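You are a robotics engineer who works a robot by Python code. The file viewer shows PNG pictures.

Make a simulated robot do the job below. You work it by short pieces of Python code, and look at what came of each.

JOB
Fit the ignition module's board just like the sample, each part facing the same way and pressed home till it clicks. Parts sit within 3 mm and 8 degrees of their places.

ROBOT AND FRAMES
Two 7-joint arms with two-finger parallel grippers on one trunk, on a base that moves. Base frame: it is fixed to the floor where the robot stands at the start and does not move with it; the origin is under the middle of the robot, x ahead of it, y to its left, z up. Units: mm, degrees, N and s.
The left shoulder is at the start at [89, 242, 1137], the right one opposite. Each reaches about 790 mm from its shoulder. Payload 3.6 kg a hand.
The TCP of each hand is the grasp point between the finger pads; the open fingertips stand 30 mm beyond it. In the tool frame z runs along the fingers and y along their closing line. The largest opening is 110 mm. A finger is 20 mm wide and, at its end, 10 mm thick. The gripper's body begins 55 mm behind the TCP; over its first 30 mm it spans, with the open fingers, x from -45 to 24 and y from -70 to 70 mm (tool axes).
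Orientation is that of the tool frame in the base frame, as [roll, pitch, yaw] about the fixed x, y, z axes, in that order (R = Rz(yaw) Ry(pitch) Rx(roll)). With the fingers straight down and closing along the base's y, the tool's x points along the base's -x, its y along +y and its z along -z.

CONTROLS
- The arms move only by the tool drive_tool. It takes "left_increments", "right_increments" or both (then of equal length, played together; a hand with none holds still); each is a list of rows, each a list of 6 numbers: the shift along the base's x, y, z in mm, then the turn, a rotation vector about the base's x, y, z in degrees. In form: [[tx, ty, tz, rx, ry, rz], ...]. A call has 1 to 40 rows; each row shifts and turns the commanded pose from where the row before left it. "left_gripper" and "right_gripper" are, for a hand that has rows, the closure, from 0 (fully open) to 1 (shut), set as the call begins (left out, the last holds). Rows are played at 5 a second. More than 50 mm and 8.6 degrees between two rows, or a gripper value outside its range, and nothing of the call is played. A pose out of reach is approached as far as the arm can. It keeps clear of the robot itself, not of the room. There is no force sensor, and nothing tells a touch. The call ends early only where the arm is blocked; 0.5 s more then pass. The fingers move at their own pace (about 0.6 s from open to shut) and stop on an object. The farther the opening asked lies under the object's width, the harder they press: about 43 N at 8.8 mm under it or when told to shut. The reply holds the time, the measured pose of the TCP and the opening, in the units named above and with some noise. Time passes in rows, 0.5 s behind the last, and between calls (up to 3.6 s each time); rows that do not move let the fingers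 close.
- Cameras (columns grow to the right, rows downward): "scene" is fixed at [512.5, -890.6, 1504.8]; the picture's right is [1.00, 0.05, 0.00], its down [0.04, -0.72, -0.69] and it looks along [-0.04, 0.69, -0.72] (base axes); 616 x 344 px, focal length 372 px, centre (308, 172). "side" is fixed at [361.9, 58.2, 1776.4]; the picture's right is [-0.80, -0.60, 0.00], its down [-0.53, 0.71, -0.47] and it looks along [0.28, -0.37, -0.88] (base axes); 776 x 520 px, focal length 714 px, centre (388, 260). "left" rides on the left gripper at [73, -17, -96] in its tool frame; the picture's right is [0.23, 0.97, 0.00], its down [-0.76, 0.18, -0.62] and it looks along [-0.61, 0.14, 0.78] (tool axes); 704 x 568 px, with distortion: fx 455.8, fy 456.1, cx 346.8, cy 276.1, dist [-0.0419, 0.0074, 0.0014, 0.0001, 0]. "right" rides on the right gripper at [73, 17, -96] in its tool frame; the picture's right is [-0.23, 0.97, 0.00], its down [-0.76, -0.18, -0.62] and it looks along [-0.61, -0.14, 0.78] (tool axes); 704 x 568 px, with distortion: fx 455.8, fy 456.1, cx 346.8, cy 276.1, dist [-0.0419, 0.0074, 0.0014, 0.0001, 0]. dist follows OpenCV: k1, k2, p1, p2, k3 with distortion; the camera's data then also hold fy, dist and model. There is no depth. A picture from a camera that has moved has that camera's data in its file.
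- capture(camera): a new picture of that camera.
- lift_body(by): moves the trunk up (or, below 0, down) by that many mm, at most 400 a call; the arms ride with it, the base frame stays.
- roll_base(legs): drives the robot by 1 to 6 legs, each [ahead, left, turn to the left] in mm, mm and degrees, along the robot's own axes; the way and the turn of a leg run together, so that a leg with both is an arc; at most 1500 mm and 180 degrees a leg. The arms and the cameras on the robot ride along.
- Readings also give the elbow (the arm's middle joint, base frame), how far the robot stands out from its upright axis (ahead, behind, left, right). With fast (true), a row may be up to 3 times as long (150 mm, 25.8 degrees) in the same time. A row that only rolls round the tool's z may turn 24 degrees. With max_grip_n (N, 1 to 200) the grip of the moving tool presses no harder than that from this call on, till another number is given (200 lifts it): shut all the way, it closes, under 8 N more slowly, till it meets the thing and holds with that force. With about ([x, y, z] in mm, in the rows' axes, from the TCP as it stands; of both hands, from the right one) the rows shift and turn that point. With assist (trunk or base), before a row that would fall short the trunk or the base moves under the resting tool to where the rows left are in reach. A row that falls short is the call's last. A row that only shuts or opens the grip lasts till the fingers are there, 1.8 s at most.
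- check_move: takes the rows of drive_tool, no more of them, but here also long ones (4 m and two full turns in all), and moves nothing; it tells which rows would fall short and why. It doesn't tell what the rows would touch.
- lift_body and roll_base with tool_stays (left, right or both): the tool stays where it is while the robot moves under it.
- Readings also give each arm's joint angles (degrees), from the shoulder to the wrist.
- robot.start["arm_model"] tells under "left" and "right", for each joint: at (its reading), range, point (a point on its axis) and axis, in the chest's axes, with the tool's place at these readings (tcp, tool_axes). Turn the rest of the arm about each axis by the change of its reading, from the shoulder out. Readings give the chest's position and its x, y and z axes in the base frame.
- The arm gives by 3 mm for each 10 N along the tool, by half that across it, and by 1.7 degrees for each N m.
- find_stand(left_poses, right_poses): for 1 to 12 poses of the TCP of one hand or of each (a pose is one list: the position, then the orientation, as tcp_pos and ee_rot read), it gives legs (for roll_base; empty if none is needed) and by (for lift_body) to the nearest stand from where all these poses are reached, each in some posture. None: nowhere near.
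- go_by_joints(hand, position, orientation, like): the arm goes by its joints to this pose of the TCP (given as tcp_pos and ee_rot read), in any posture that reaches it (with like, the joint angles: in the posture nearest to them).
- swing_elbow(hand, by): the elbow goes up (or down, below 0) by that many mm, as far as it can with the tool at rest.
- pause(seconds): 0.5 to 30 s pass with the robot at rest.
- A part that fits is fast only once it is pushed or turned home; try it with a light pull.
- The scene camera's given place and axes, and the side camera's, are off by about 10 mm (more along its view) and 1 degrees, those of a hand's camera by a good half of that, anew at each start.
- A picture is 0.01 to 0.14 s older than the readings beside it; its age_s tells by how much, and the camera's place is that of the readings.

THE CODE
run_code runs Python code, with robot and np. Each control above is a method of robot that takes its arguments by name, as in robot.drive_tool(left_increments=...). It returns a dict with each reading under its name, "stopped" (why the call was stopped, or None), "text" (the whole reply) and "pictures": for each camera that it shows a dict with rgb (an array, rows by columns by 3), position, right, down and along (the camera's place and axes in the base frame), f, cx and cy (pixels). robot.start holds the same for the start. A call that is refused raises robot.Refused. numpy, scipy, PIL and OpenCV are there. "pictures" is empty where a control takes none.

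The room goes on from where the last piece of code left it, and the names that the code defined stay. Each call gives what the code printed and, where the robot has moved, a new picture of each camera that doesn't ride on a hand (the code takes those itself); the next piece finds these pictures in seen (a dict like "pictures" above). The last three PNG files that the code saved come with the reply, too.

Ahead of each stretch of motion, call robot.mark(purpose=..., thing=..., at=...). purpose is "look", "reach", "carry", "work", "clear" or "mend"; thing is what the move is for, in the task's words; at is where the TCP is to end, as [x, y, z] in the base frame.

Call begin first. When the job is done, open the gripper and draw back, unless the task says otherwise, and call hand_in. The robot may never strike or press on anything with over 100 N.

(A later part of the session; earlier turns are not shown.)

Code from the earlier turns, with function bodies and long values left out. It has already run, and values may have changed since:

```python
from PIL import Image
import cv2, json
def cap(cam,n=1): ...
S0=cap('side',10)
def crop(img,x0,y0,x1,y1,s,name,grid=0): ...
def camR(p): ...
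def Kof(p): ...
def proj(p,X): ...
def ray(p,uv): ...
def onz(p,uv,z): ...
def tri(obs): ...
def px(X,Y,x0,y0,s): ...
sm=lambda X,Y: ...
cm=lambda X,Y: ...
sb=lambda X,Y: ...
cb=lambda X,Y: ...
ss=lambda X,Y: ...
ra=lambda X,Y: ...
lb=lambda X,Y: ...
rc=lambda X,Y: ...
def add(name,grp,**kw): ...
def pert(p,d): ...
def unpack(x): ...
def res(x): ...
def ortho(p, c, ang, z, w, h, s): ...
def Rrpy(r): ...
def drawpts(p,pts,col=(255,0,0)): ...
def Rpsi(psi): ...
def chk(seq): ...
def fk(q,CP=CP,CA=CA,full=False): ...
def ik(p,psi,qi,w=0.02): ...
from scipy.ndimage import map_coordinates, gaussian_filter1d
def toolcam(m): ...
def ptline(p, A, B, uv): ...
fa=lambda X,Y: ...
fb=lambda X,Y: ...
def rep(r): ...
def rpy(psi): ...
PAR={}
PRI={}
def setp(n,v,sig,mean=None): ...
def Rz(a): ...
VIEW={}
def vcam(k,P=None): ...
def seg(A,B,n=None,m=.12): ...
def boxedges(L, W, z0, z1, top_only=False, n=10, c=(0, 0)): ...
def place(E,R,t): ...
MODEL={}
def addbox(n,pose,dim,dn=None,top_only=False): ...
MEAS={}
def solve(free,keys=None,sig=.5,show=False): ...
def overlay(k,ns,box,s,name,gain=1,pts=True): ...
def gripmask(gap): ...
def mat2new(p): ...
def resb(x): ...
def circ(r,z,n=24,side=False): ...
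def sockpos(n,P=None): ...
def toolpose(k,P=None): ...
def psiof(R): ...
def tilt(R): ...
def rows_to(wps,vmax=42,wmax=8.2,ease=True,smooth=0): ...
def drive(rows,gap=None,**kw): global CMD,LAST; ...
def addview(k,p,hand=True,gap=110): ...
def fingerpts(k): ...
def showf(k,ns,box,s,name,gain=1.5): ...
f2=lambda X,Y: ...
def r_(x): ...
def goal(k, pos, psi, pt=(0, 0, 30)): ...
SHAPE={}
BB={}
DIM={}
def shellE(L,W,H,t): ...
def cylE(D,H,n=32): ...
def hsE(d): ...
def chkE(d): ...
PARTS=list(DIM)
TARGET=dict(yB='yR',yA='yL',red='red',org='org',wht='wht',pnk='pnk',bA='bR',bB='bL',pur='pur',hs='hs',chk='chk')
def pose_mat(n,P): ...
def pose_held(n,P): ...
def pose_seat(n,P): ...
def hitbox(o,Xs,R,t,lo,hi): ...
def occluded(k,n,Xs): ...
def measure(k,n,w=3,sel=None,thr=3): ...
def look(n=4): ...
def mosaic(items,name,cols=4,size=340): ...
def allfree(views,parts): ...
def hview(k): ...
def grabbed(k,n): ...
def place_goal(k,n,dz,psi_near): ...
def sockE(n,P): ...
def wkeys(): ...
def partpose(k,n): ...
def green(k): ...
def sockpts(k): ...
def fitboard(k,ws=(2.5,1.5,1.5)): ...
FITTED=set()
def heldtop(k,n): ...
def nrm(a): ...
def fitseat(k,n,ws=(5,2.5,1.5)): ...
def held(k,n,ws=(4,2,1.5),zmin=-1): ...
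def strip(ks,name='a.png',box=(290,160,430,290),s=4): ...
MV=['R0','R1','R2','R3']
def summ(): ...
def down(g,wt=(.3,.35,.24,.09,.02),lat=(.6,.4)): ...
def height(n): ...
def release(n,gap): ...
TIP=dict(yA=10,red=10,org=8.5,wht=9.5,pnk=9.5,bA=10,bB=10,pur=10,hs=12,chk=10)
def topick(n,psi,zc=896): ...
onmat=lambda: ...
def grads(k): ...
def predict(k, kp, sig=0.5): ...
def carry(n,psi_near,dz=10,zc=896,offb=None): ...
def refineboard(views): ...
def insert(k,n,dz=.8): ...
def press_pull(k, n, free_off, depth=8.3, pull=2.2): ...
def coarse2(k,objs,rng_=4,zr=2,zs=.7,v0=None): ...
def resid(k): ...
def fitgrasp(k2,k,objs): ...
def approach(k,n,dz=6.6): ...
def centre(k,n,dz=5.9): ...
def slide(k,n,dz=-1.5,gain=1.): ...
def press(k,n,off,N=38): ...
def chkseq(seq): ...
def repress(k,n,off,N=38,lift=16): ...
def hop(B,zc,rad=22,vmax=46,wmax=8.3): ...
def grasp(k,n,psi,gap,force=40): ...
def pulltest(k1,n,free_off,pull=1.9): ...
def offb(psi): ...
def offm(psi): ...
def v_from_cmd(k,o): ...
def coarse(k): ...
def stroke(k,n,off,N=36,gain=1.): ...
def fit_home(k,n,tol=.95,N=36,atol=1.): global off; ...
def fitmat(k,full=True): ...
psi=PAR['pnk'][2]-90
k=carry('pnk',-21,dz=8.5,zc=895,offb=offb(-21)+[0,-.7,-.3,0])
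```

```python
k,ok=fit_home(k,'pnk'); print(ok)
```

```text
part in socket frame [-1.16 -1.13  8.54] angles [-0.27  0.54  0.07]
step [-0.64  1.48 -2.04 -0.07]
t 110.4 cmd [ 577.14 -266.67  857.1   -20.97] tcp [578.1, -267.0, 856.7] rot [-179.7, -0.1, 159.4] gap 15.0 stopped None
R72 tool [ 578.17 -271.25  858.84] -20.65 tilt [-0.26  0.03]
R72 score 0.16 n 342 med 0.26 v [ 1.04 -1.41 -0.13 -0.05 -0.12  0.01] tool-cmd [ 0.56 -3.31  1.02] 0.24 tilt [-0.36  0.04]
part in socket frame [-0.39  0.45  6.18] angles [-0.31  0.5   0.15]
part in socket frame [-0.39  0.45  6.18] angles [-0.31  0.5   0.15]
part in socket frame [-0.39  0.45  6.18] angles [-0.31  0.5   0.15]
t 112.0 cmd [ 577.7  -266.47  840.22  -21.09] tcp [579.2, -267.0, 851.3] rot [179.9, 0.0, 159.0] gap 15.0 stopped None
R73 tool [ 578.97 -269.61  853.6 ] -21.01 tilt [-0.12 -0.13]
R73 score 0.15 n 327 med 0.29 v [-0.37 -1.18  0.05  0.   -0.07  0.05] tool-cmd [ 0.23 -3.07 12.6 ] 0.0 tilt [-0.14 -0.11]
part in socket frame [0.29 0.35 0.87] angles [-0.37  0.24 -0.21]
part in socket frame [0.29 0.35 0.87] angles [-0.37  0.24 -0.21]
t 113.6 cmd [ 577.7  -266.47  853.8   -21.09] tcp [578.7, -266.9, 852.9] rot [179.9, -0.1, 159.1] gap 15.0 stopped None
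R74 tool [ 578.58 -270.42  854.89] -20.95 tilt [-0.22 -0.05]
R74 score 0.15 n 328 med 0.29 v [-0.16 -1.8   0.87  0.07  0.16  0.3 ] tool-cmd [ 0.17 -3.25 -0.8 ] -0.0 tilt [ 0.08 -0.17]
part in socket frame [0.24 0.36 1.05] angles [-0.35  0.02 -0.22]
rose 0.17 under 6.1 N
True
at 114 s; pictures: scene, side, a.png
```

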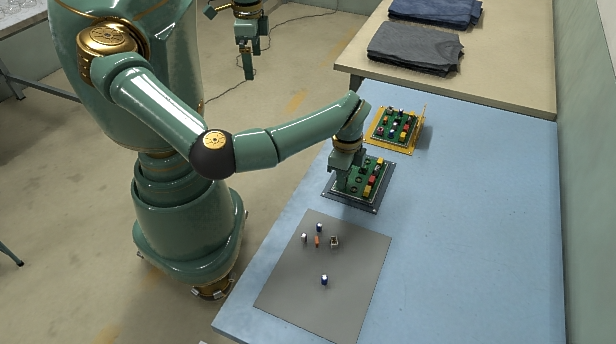

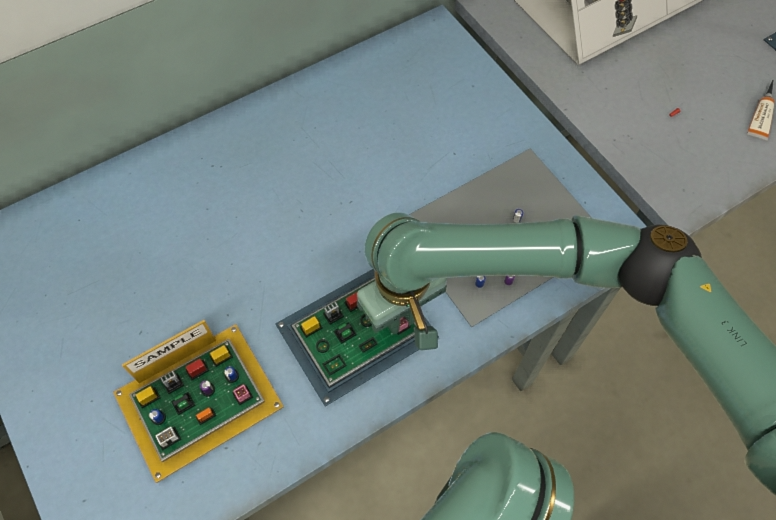

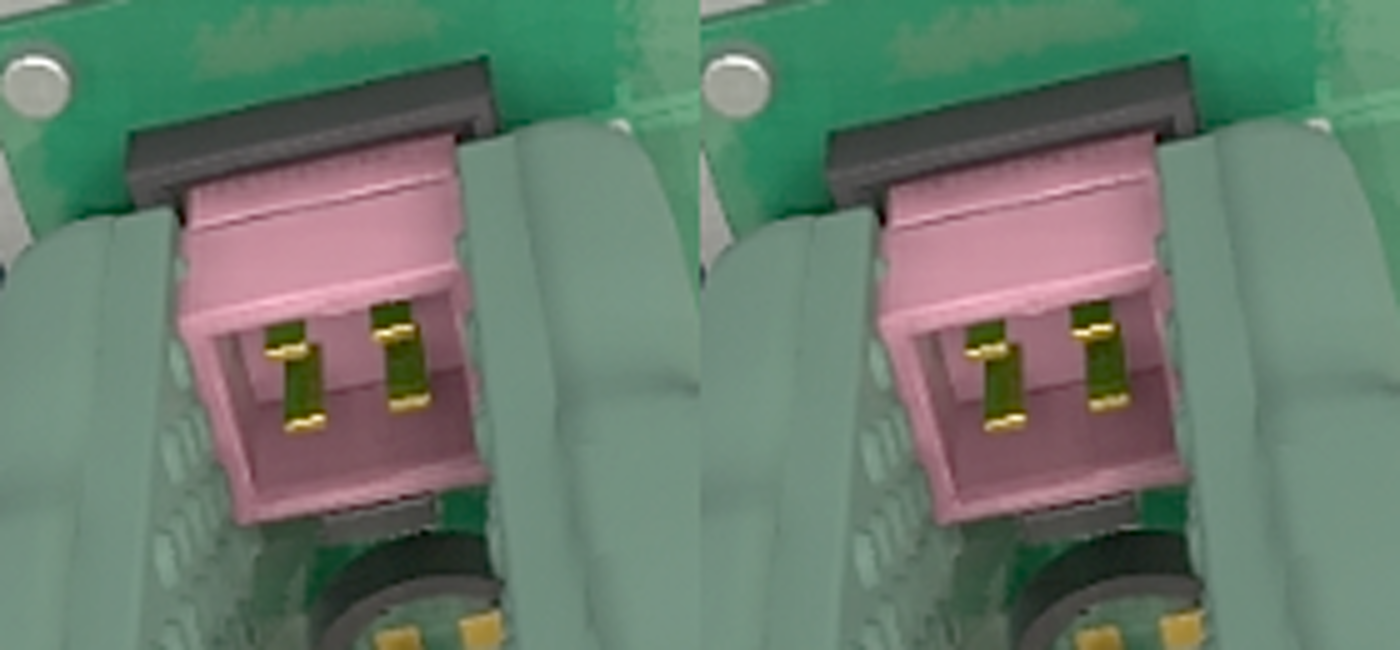

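```python
k=release('pnk',23); DZC=.1
def ring(k,c,z,r=5.5,cam=None,n=180):
    cam=cam or vcam(k); a=np.arange(n)*2*np.pi/n; out=0
    for rr in(r-.3,r,r+.3):
        u=proj(cam,np.c_[c[0]+rr*np.cos(a),c[1]+rr*np.sin(a),np.full(n,z)]); im=VIEW[k]['p']['rgb'].astype(float)
        out=out+np.stack([map_coordinates(im[...,ch],[u[:,1],u[:,0]],order=1) for ch in range(3)],1)/3
    return np.degrees(a),out
def stripe(k,c,z,r=5.5):
    a,col=ring(k,c,z,r); w=col[:,1]/(col.max(1)+1); lo,hi=np.percentile(w,30),np.percentile(w,90); m=np.clip((w-lo)/(hi-lo),0,1); m=np.clip((m-.3)/.4,0,1)
    v=(m*np.exp(1j*np.radians(a))).sum(); return round(np.degrees(np.angle(v)),1),round(m.sum()*2)
tiles=[]
for n,vs in(('bA',['R0','R1','R2','R27','R52','R53','R61']),('bB',['R0','R61','R68','R69']),('pur',['R0','R52','R53'])):
    H=PAR[DIM[n]][1]; print(n,PAR[n],PAR[DIM[n]],[(v,stripe(v,PAR[n],PAR['zm'][0]+H)) for v in vs])
    for v in vs[-4:] if n!='pur' else vs+['S0']:
        c=vcam(v); c['rgb']=VIEW[v]['p']['rgb']; t=ortho(c,PAR[n],0,PAR['zm'][0]+H,22,22,15).copy(); cv2.circle(t,(165,165),int(6.5*15),(255,0,0),1); cv2.putText(t,v+n,(3,14),0,.5,(255,255,0),1); tiles.append(t)
Image.fromarray(np.vstack([np.hstack(tiles[i:i+4]) for i in(0,4,8)])).save('a.png')
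c=vcam('S0'); c['rgb']=S0['rgb']
sc_=onz(c,np.array([ss(818,165),ss(1033,551),ss(371,939),ss(168,525)]),PAR['brd'][3]+1); uu=sc_[3]-sc_[0]+sc_[2]-sc_[1]; sang=np.degrees(np.arctan2(uu[1],uu[0])); print(sc_.mean(0),sang)
Image.fromarray(ortho(c,sc_.mean(0),sang-90,PAR['brd'][3]+21,170,120,8)).save('b.png')
for a_ in(1.5,-.5,-1.5): print(a_,stripe('S0',sc_.mean(0)+Rz(sang)@[a_*PAR['grid'][0],0,0],PAR['brd'][3]+21,5.3))
```

```text
t 114.1 cmd [ 577.7  -266.47  853.8   -21.09] tcp [580.3, -267.9, 854.0] rot [180.0, -0.1, 159.1] gap 22.8 stopped None
R75 tool [ 579.44 -270.31  855.54] -20.99 tilt [-0.19  0.08]
R75 score 0.15 n 318 med 0.27 v [ 0.32 -0.43 -0.82 -0.05 -0.07  0.06] tool-cmd [ 1.21 -3.27  2.19] 0.01 tilt [-0.24  0.04]
seat pnk [ 0.15  0.28  0.89 -0.86  0.18  0.29]
bA [ 542.03 -530.27  101.48] [12.8  20.99] [('R0', (np.float64(73.1), 145)), ('R1', (np.float64(94.7), 100)), ('R2', (np.float64(92.5), 100)), ('R27', (np.float64(95.6), 91)), ('R52', (np.float64(95.2), 103)), ('R53', (np.float64(90.1), 112)), ('R61', (np.float64(103.0), 95))]
bB [ 526.88 -399.17  -11.66] [12.8  20.99] [('R0', (np.float64(-8.1), 110)), ('R61', (np.float64(-8.0), 119)), ('R68', (np.float64(-14.9), 105)), ('R69', (np.float64(-15.2), 107))]
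pur [ 493.85 -429.8   -99.5 ] [13.42 21.51] [('R0', (np.float64(-93.2), 133)), ('R52', (np.float64(-110.2), 102)), ('R53', (np.float64(-110.6), 101))]
[742.87 -16.84 814.9 ] 68.94068426113877
1.5 (np.float64(53.9), 144)
-0.5 (np.float64(-91.1), 145)
-1.5 (np.float64(49.9), 129)
at 114 s; pictures: scene, side, a.png, b.png
```

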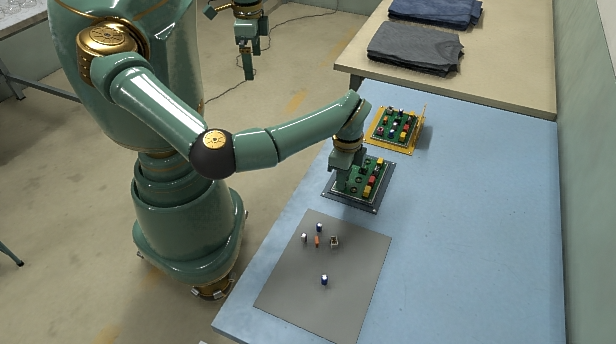

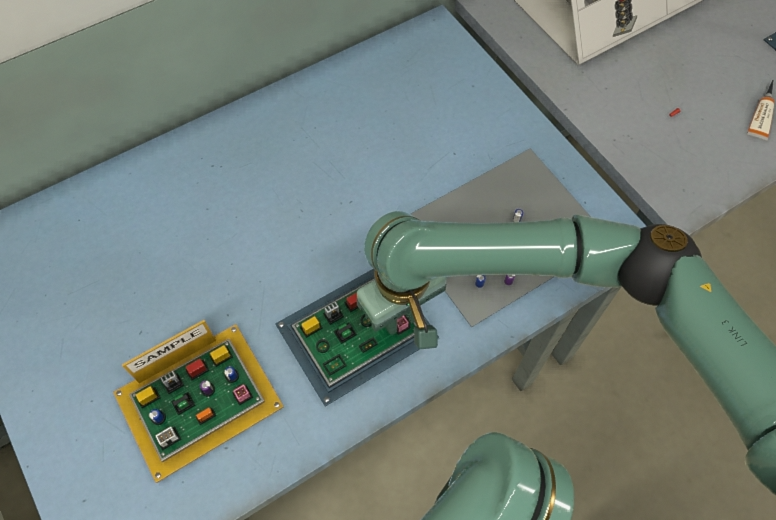

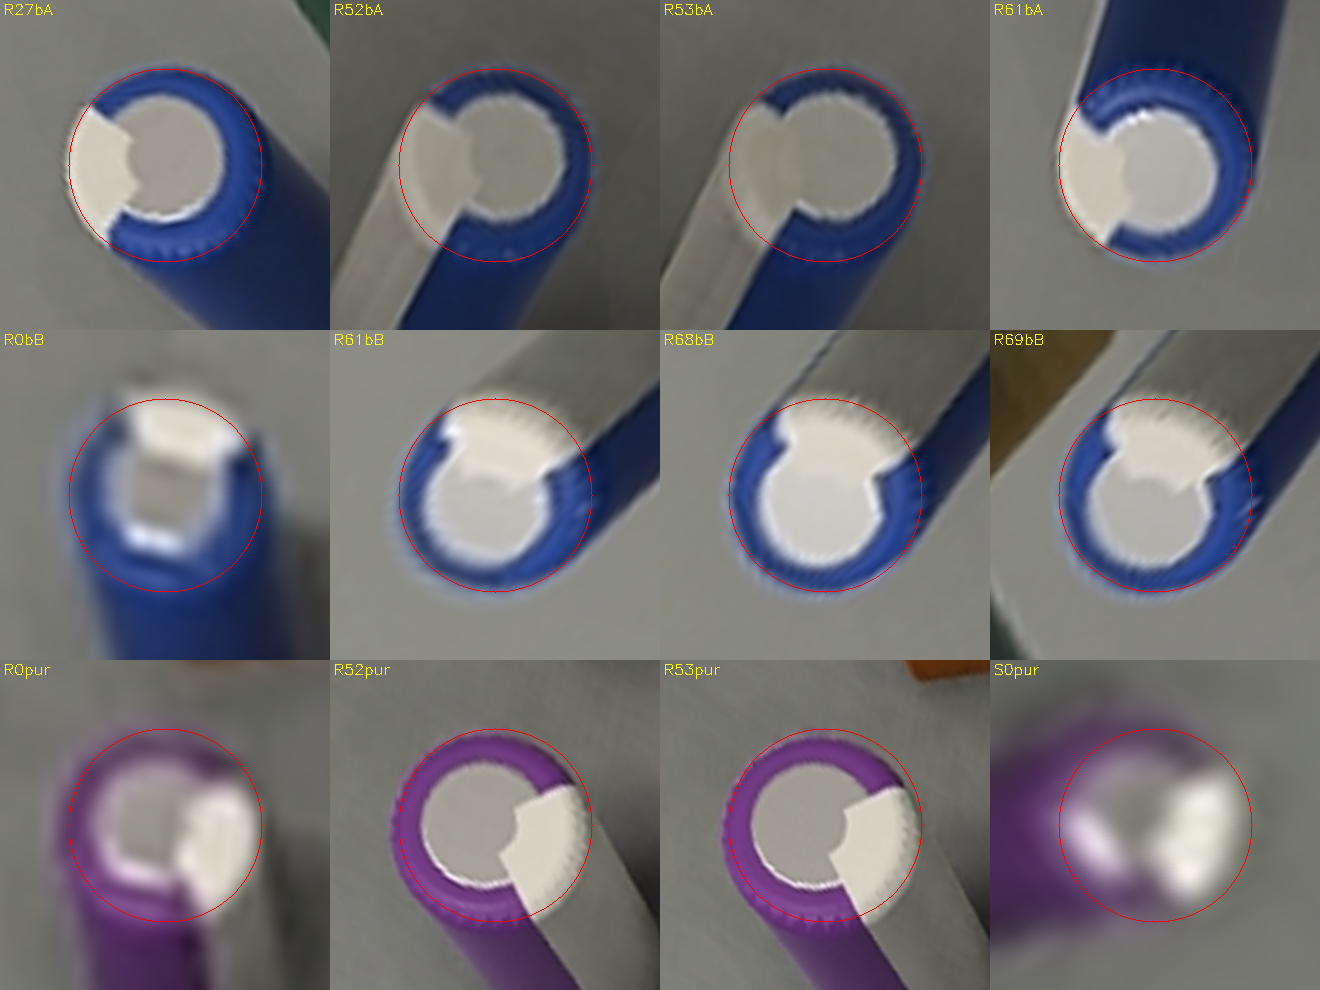

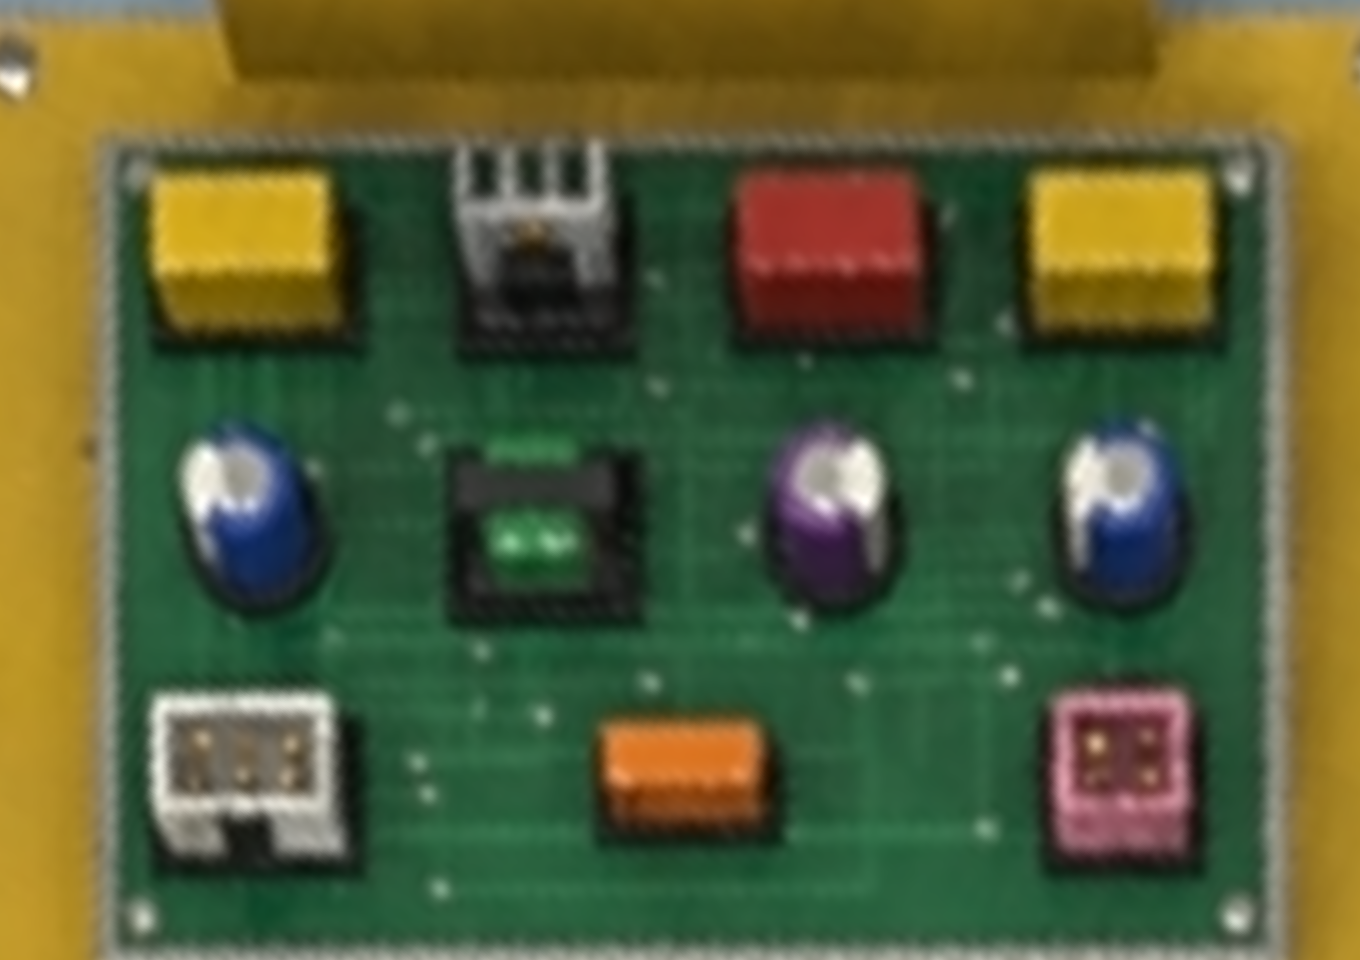

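```python
def arc(r,z,a0,a1,n,kind):
    a=np.radians(np.linspace(a0,a1,n)); nr=np.c_[np.cos(a),np.sin(a),0*a]; up=np.tile([0,0,1.],(n,1))
    n1={'top':up,'side':nr,'far':-nr}[kind]; return np.c_[nr*r+[0,0,z],-np.sin(a),np.cos(a),0*a,n1,n1]
def canE(d):
    D,H,rd,Dt,Ht,ha,rs=d; o=[arc(D/2,0,55,305,30,'side'),arc(Dt/2,Ht,55,305,30,'far'),arc(rd,H,60,300,30,'top')]
    for sg in(-1,1):
        a=np.radians(sg*ha); e=np.array([np.cos(a),np.sin(a),0]); p,t=seg(e*4.8+[0,0,H],e*5.9+[0,0,H],6,0); o.append(np.c_[p,t,np.tile([0,0,1.,0,0,1.],(6,1))])
        p,t=seg(e*rs+[0,0,2],e*rs+[0,0,H-2],16,0); o.append(np.c_[p,t,np.tile(np.r_[e,e],(16,1))])
    o.append(arc(rs,0,-35,35,8,'side'))
    return np.vstack(o)
CANS=['bA','bB','pur']
setp('d_can',[12.9,21.3,4.35,12.8,20.6,45,6.7],[.3,1,.3,.3,1,3,.2])
for n,yw in zip(CANS,(98,-17,-110)):
    DIM[n]='d_can'; SHAPE[n]=canE; BB[n]=lambda d:np.array([d[0],d[0],d[1]]); setp(n,np.r_[PAR[n][:2],yw],[20,20,20])
    MODEL[n]=([n,'d_can','zm'],MODEL[n][1]); MODEL['h_'+n]=(['h_'+n,'d_can'],MODEL['h_'+n][1]); MODEL['b_'+n]=(['b_'+n,'d_can','brd','grid','o_'+TARGET[n]],MODEL['b_'+n][1])
for q in [q for q in MEAS if q[1] in CANS+['org']]: MEAS.pop(q)
PAR['pur'][:2]+=[0,.5]
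MV2=['R1','R2','R15','R27','R28','R52','R53','R61','R62','R68','R69']
setp('d_org',[18.8,5.9,16.8],[.3,.3,1])
print(PAR['i_org'])
for w in(3,2,1.5,1.5):
    for v in MV2:
        for n in CANS+['org']: measure(v,n,w)
    solve(CANS+['org','d_org','d_can']+(['v_'+v for v in MV2] if w<2 else []),keys=[q for q in MEAS if q[0] in MV2 and q[1] in PARTS+['mat']],sig=.35)
for n in CANS+['org','d_org','d_can']: print(n,PAR[n])
mosaic([('R27','bA'),('R52','bA'),('R61','bA'),('R2','bA'),('R61','bB'),('R68','bB'),('R52','pur'),('R53','pur'),('R52','org'),('R61','org'),('R68','org'),('R69','org')],'a.png')
```

```text
[19.69  6.62]
bA [ 542.03 -530.41   98.82]
bB [ 526.85 -399.06  -17.26]
pur [ 493.66 -429.13 -107.9 ]
org [ 522.58 -437.49   99.39]
d_org [18.55  6.   17.24]
d_can [12.75 21.52  4.17 12.78 20.92 45.61  6.65]
at 114 s; pictures: a.png
```

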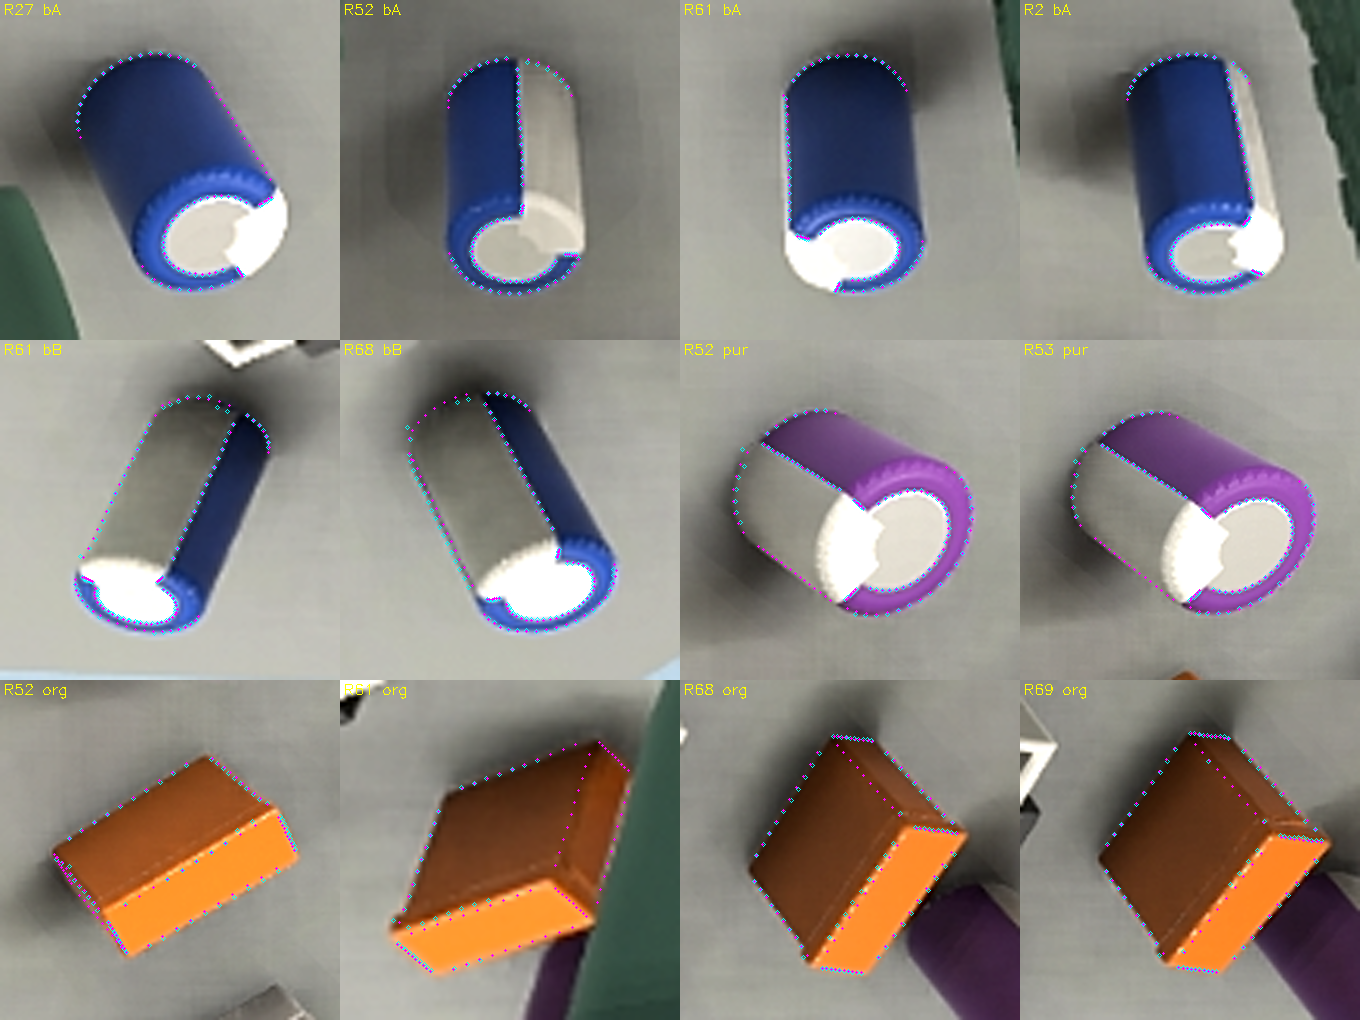

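```python
for v in MV2:
    if v not in MV: MV.append(v)
psi=PAR['pur'][2]+90; OFFM=offm(psi)
k=topick('pur',psi,zc=893); fitmat(k); print(resid(k),PAR['pur'],PAR['d_can'])
overlay(k,['mat']+onmat(),(0,0,704,480),2,'a.png',1.3); mosaic([(k,'pur'),(k,'org')],'b.png',2,600)
```

```text
12 every row is in reach
t 116.8 cmd [ 493.5  -426.83  865.41  -17.9 ] tcp [493.4, -429.2, 864.6] rot [179.7, 0.0, 162.1] gap 22.8 stopped None
R76 tool [ 494.23 -430.84  866.35] -17.91 tilt [-0.02 -0.14]
R76 score 10.4 [ 0.79 -0.86 -0.  ] tool-cmd [ 1.   -3.42  0.31] 0.05 tilt [ 0.11 -0.14]
{'mat': (99, 0.1), 'org': (63, 0.31), 'wht': (42, 0.28), 'bB': (46, 0.11), 'pur': (86, 0.16)} [ 493.51 -429.11 -107.84] [12.84 21.46  4.17 12.75 20.87 45.5   6.65]
at 117 s; pictures: scene, side, a.png, b.png
```

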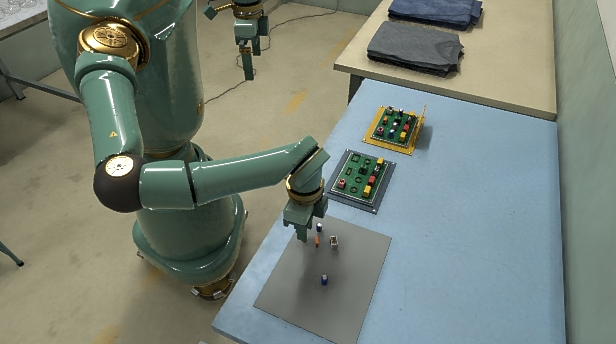

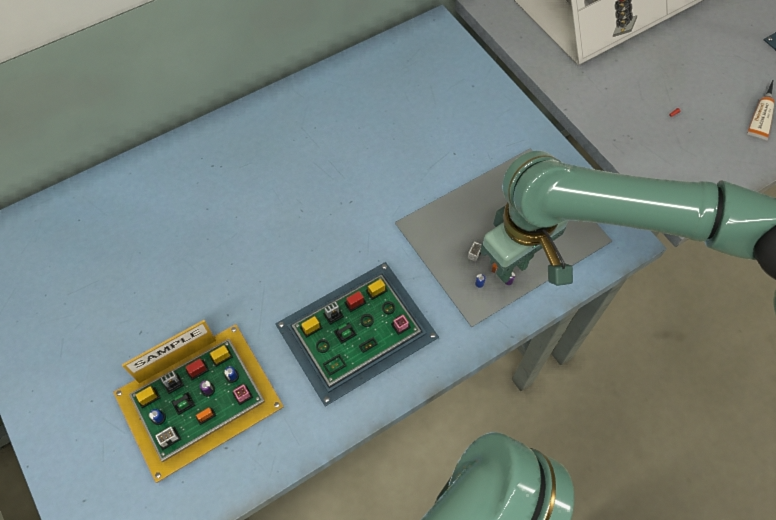

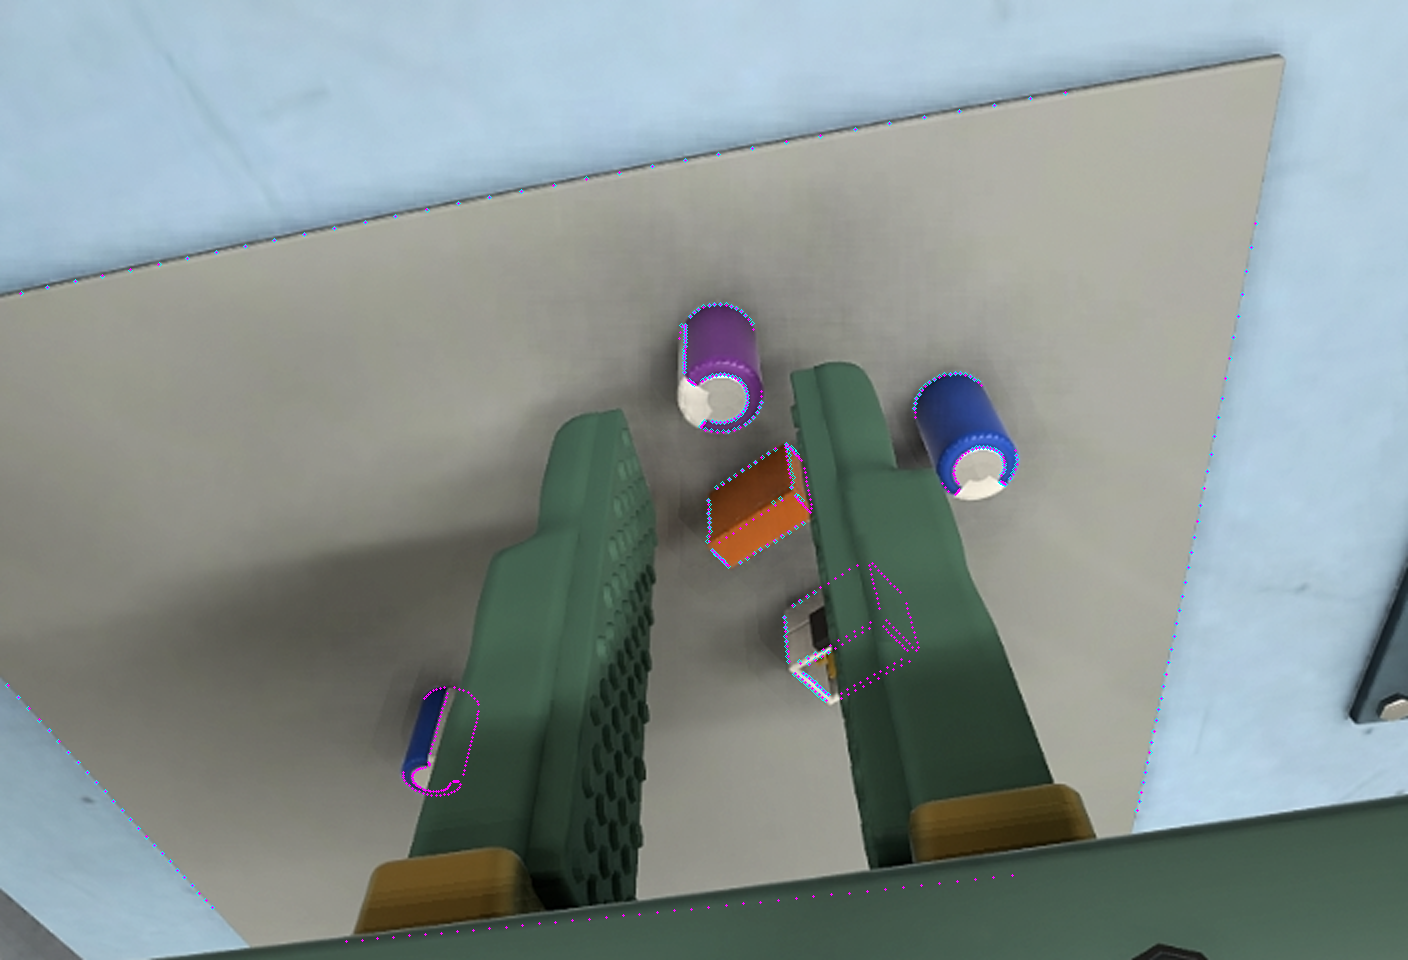

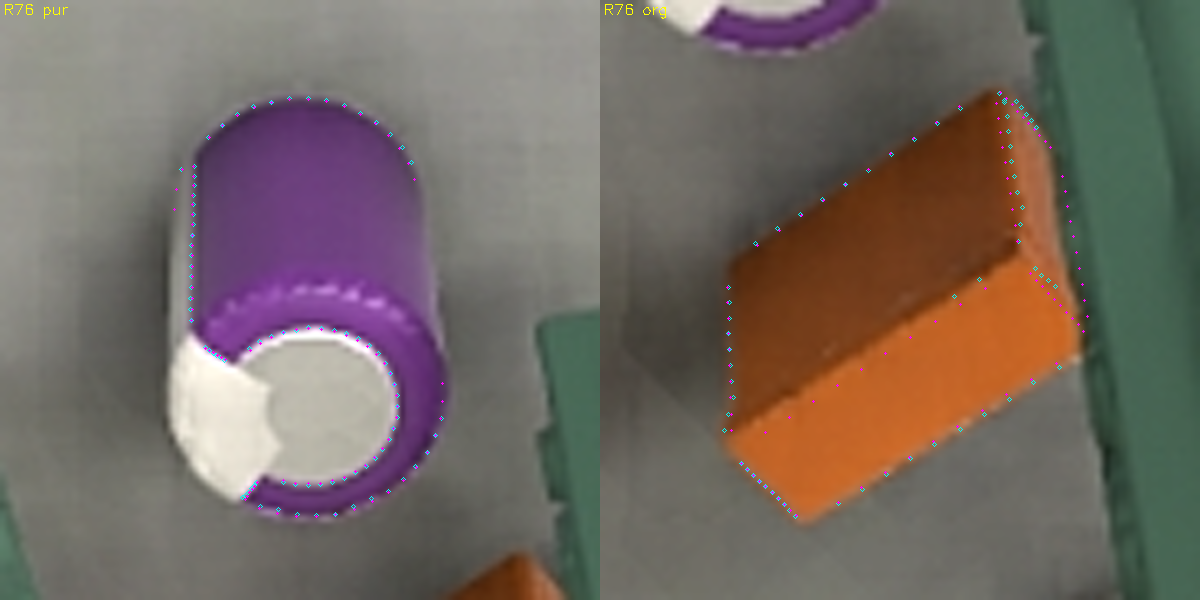

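```python
TIP.update(pur=10.5,bA=10.5,bB=10.5)
k=grasp(k,'pur',PAR['pur'][2]+90,None)
```

```text
step [ -1.07   1.08 -22.83   0.01]
t 118.2 cmd [ 492.43 -425.75  842.58  -17.89] tcp [492.1, -427.8, 841.0] rot [179.7, 0.0, 162.1] gap 22.8 stopped None
R77 tool [ 493.41 -430.    843.56] -17.91 tilt [-0.05 -0.13]
R77 height [39.51] tool-cmd [ 1.01 -3.98 -0.68] {'mat': (75, 0.09), 'org': (66, 0.55), 'wht': (42, 0.31), 'bB': (36, 0.15), 'pur': (86, 0.14)}
part in hand before closing [ -0.2    0.53 -39.52]
t 119.1 cmd [ 492.66 -425.05  842.58  -17.89] tcp [492.7, -427.0, 841.3] rot [179.7, -0.1, 162.1] gap 11.7 stopped None
R78 tool [ 493.17 -430.21  842.9 ] -17.82 tilt [-0.06 -0.08]
height change 0.31531017616373447 {'mat': (75, 0.13), 'org': (30, 0.2), 'bA': (70, 0.22), 'bB': (67, 0.15)}
expected [ -0.09  -0.22 -39.73   0.     0.   -90.03]
held pur [  0.64  -0.31 -39.72   0.49   0.07 -89.39]
at 119 s; pictures: scene, side, b.png, a.png
```

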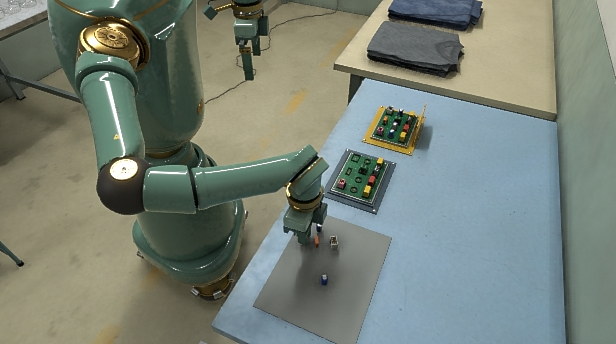

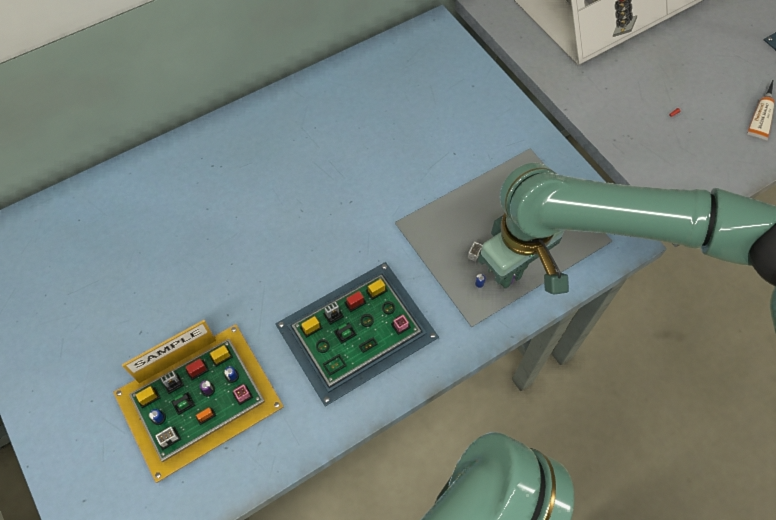

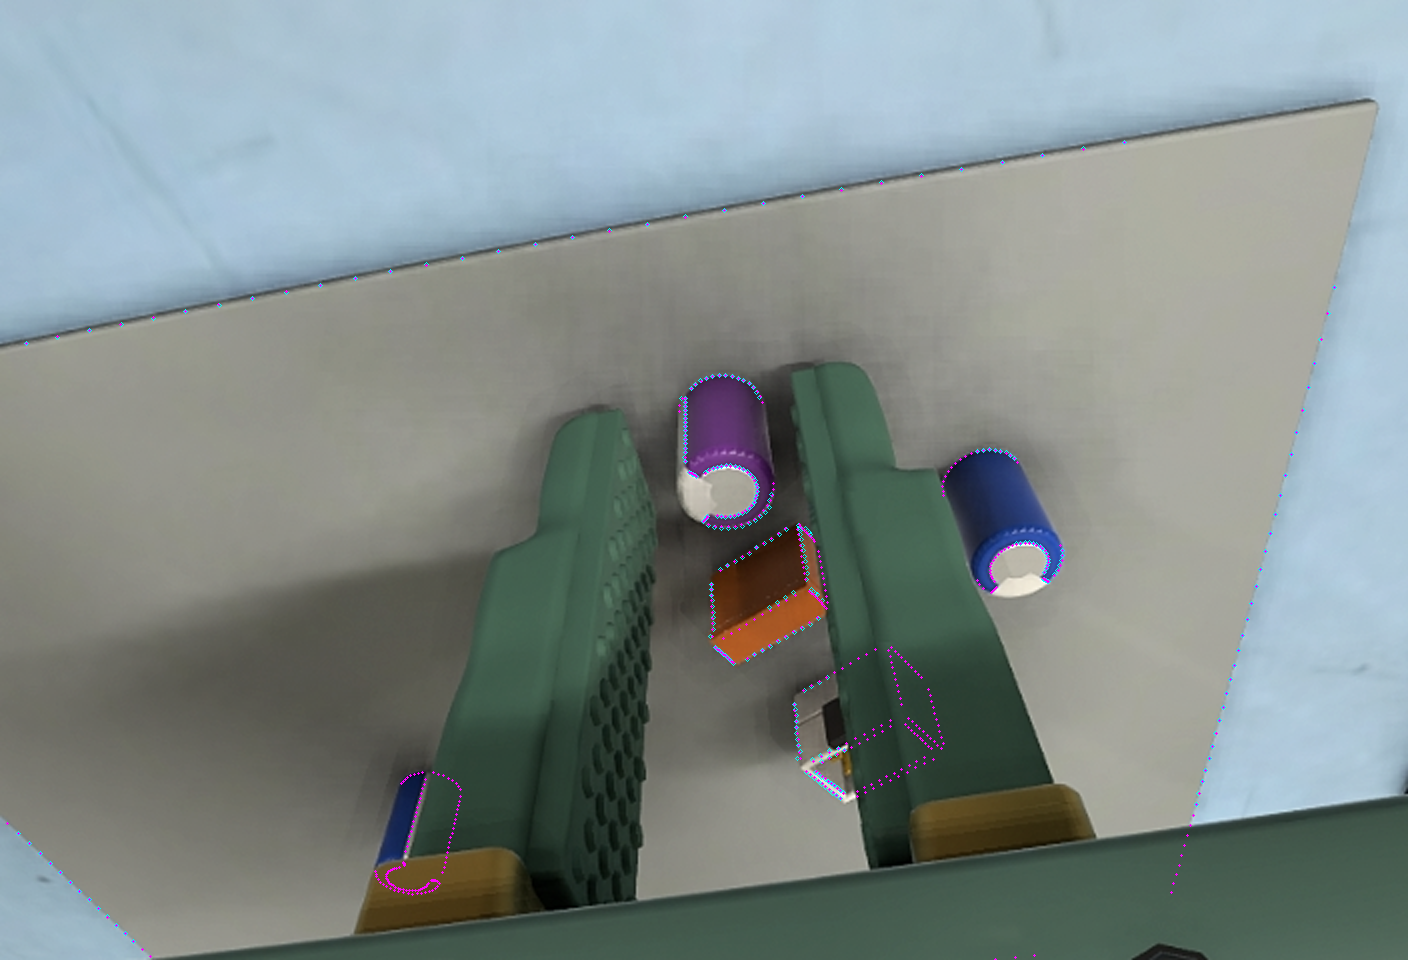

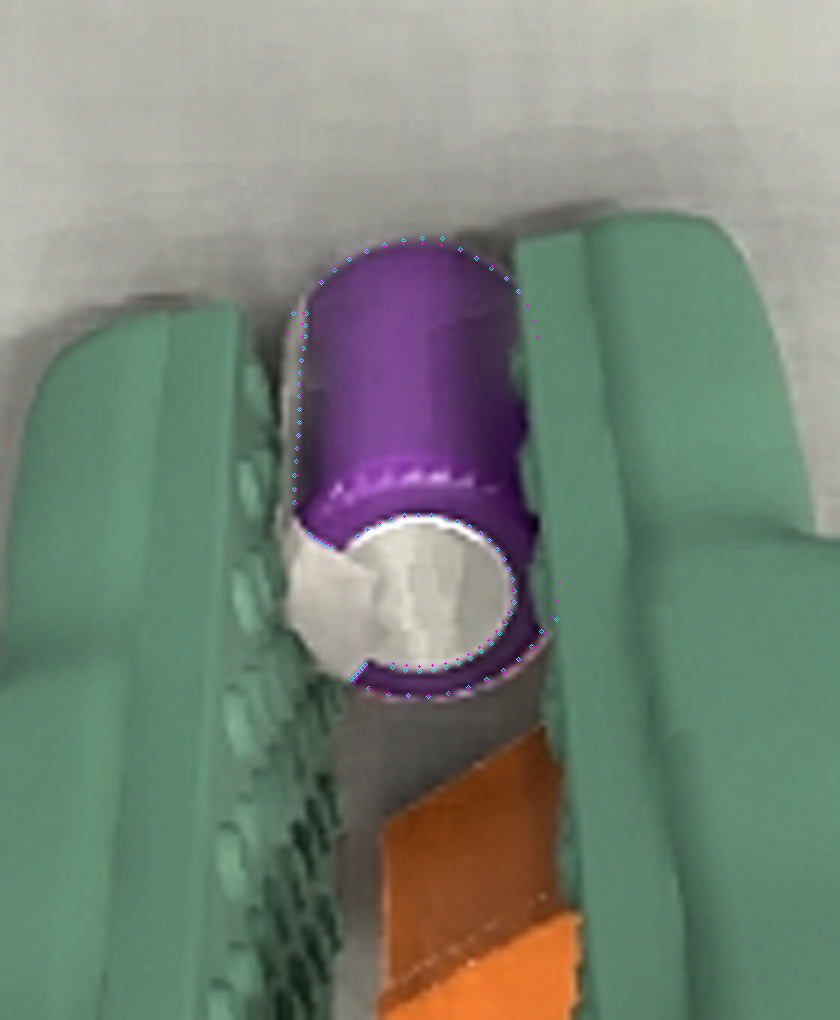

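```python
PRI['h_pur'][1][1]=.3; held(k,'pur')
k=carry('pur',-21,dz=8.5,zc=897,offb=offb(-21)+[0,-1.2,-.3,0])
```

```text
held pur [  0.65  -0.39 -39.73   0.3    0.07 -89.73]
14 every row is in reach
t 122.3 cmd [ 620.99 -244.07  860.83  -21.24] tcp [622.1, -244.1, 860.8] rot [-179.9, 0.0, 159.0] gap 11.7 stopped None
R79 tool [ 623.52 -248.39  863.1 ] -21.01 tilt [-0.29 -0.1 ]
R79 score 0.2 n 375 med 0.27 v [ 1.4  -2.11 -1.36  0.05 -0.1  -0.01] tool-cmd [ 1.06 -1.9   1.95] 0.18 tilt [-0.33 -0.01]
held pur [  0.71  -0.4  -39.71   0.2    0.16 -89.92]
part in socket frame [ 0.39 -0.62  9.17] angles [ 0.03  0.11 -0.01]
at 122 s; pictures: scene, side, a.png, b.png
```

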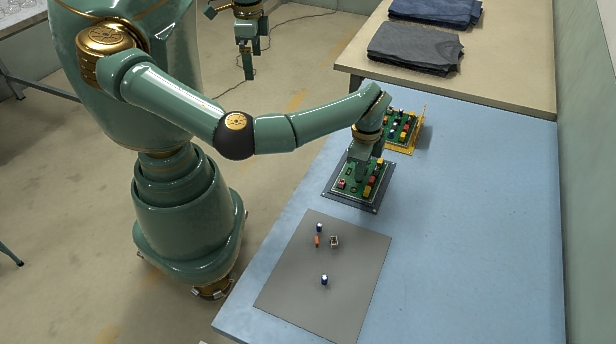

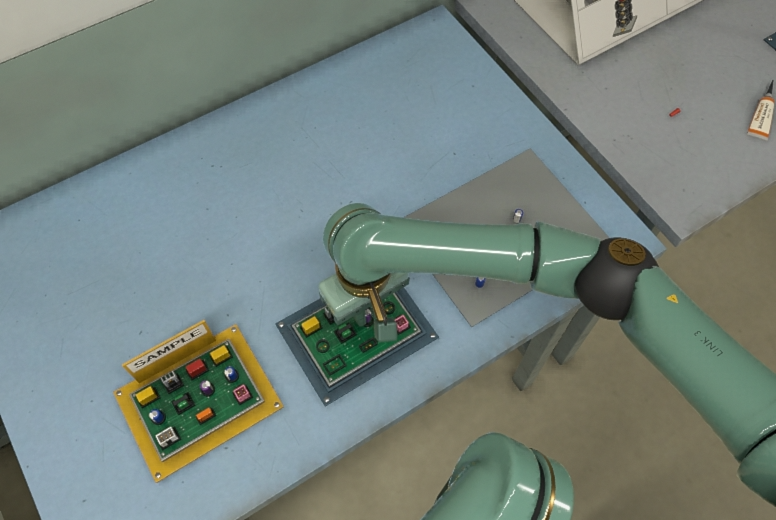

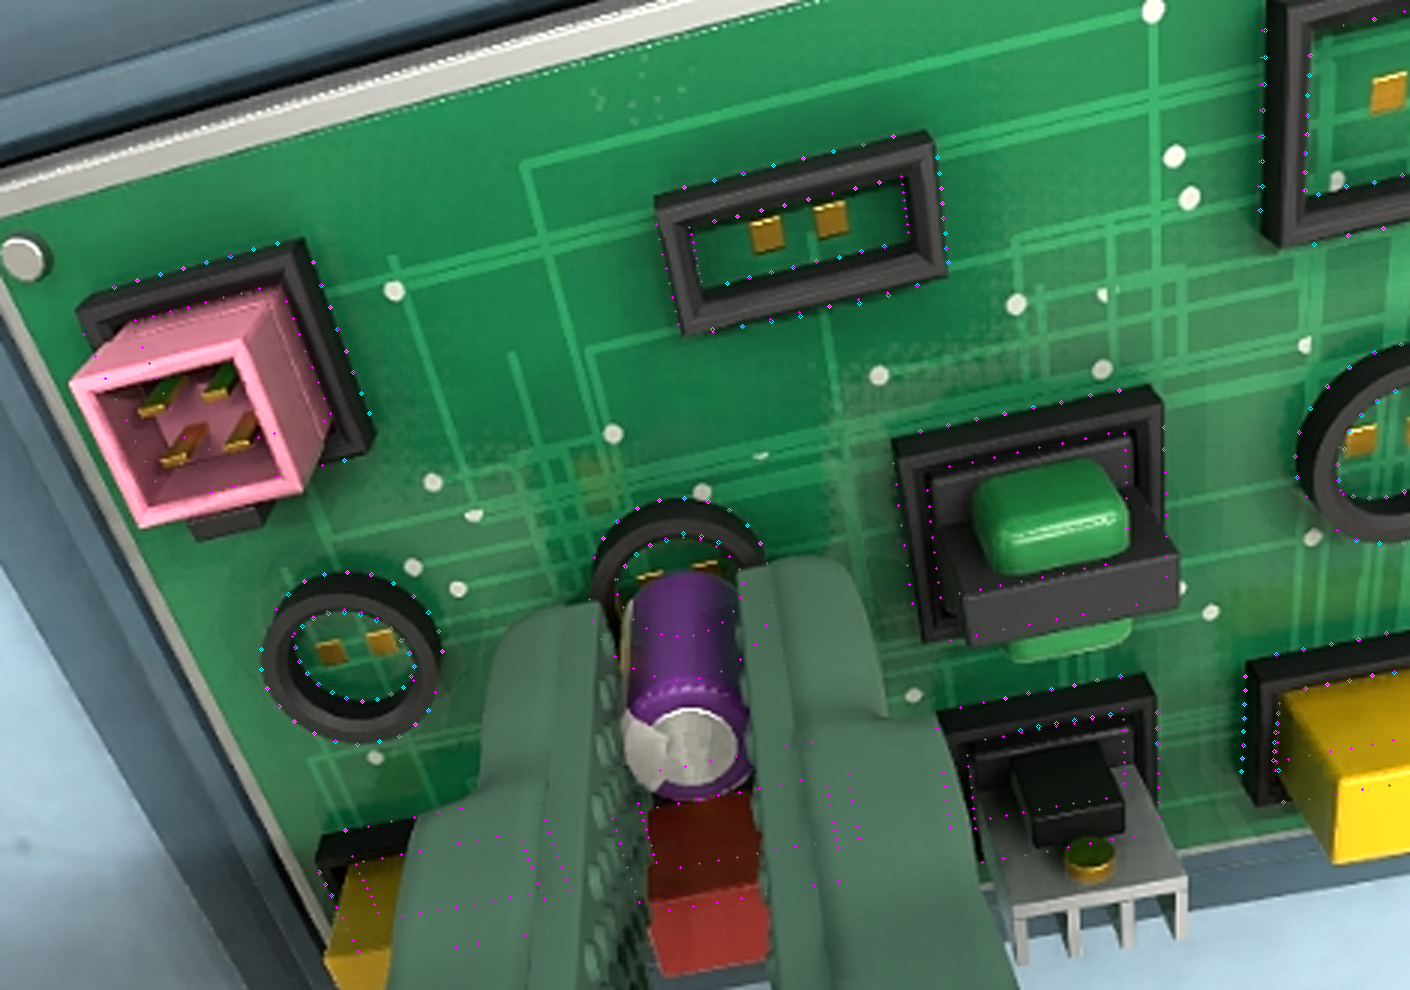

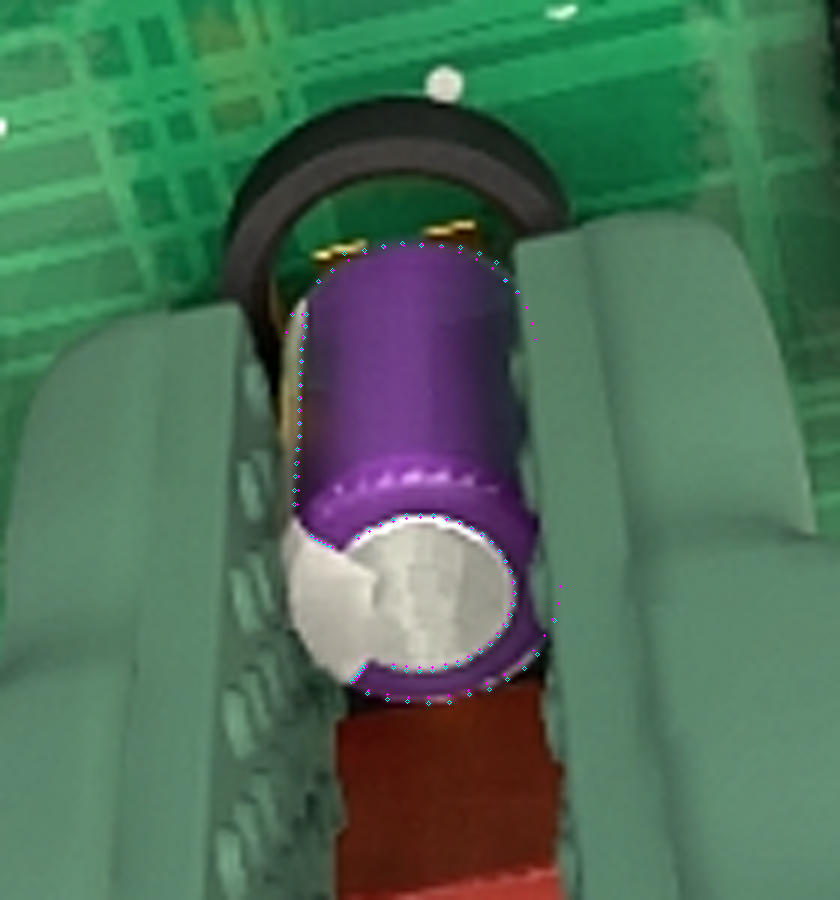

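```python
k,ok=fit_home(k,'pur'); print(ok); held(k,'pur',zmin=6)
```

```text
part in socket frame [ 0.39 -0.62  9.17] angles [ 0.03  0.11 -0.01]
part in socket frame [ 0.39 -0.62  9.17] angles [ 0.03  0.11 -0.01]
t 123.9 cmd [ 620.27 -244.21  840.96  -21.23] tcp [622.8, -244.0, 852.2] rot [180.0, 0.2, 159.0] gap 11.7 stopped None
R80 tool [ 622.16 -247.49  852.78] -20.94 tilt [-0.27 -0.27]
R80 score 0.19 n 374 med 0.27 v [ 0.89 -0.41 -0.92  0.07 -0.14  0.03] tool-cmd [ 1.38 -2.21 12.18] 0.18 tilt [-0.3  -0.16]
part in socket frame [-0.12 -0.5  -0.47] angles [-0.1   0.03 -0.  ]
part in socket frame [-0.12 -0.5  -0.47] angles [-0.1   0.03 -0.  ]
t 125.4 cmd [ 620.27 -244.21  853.19  -21.23] tcp [621.5, -245.6, 850.9] rot [179.9, -0.1, 159.0] gap 11.7 stopped None
R81 tool [ 621.25 -247.99  853.58] -21.0 tilt [-0.23  0.07]
R81 score 0.19 n 372 med 0.28 v [ 1.72 -0.26  0.13  0.12 -0.07  0.04] tool-cmd [ 1.59 -2.28 -0.03] 0.16 tilt [-0.19  0.18]
part in socket frame [-0.12 -0.47 -0.46] angles [ 0.27  0.04 -0.02]
rose 0.01 under 6.6 N
True
held pur [  0.91  -0.47 -39.72  -0.14  -0.21 -89.9 ]
at 125 s; pictures: scene, side, a.png
```

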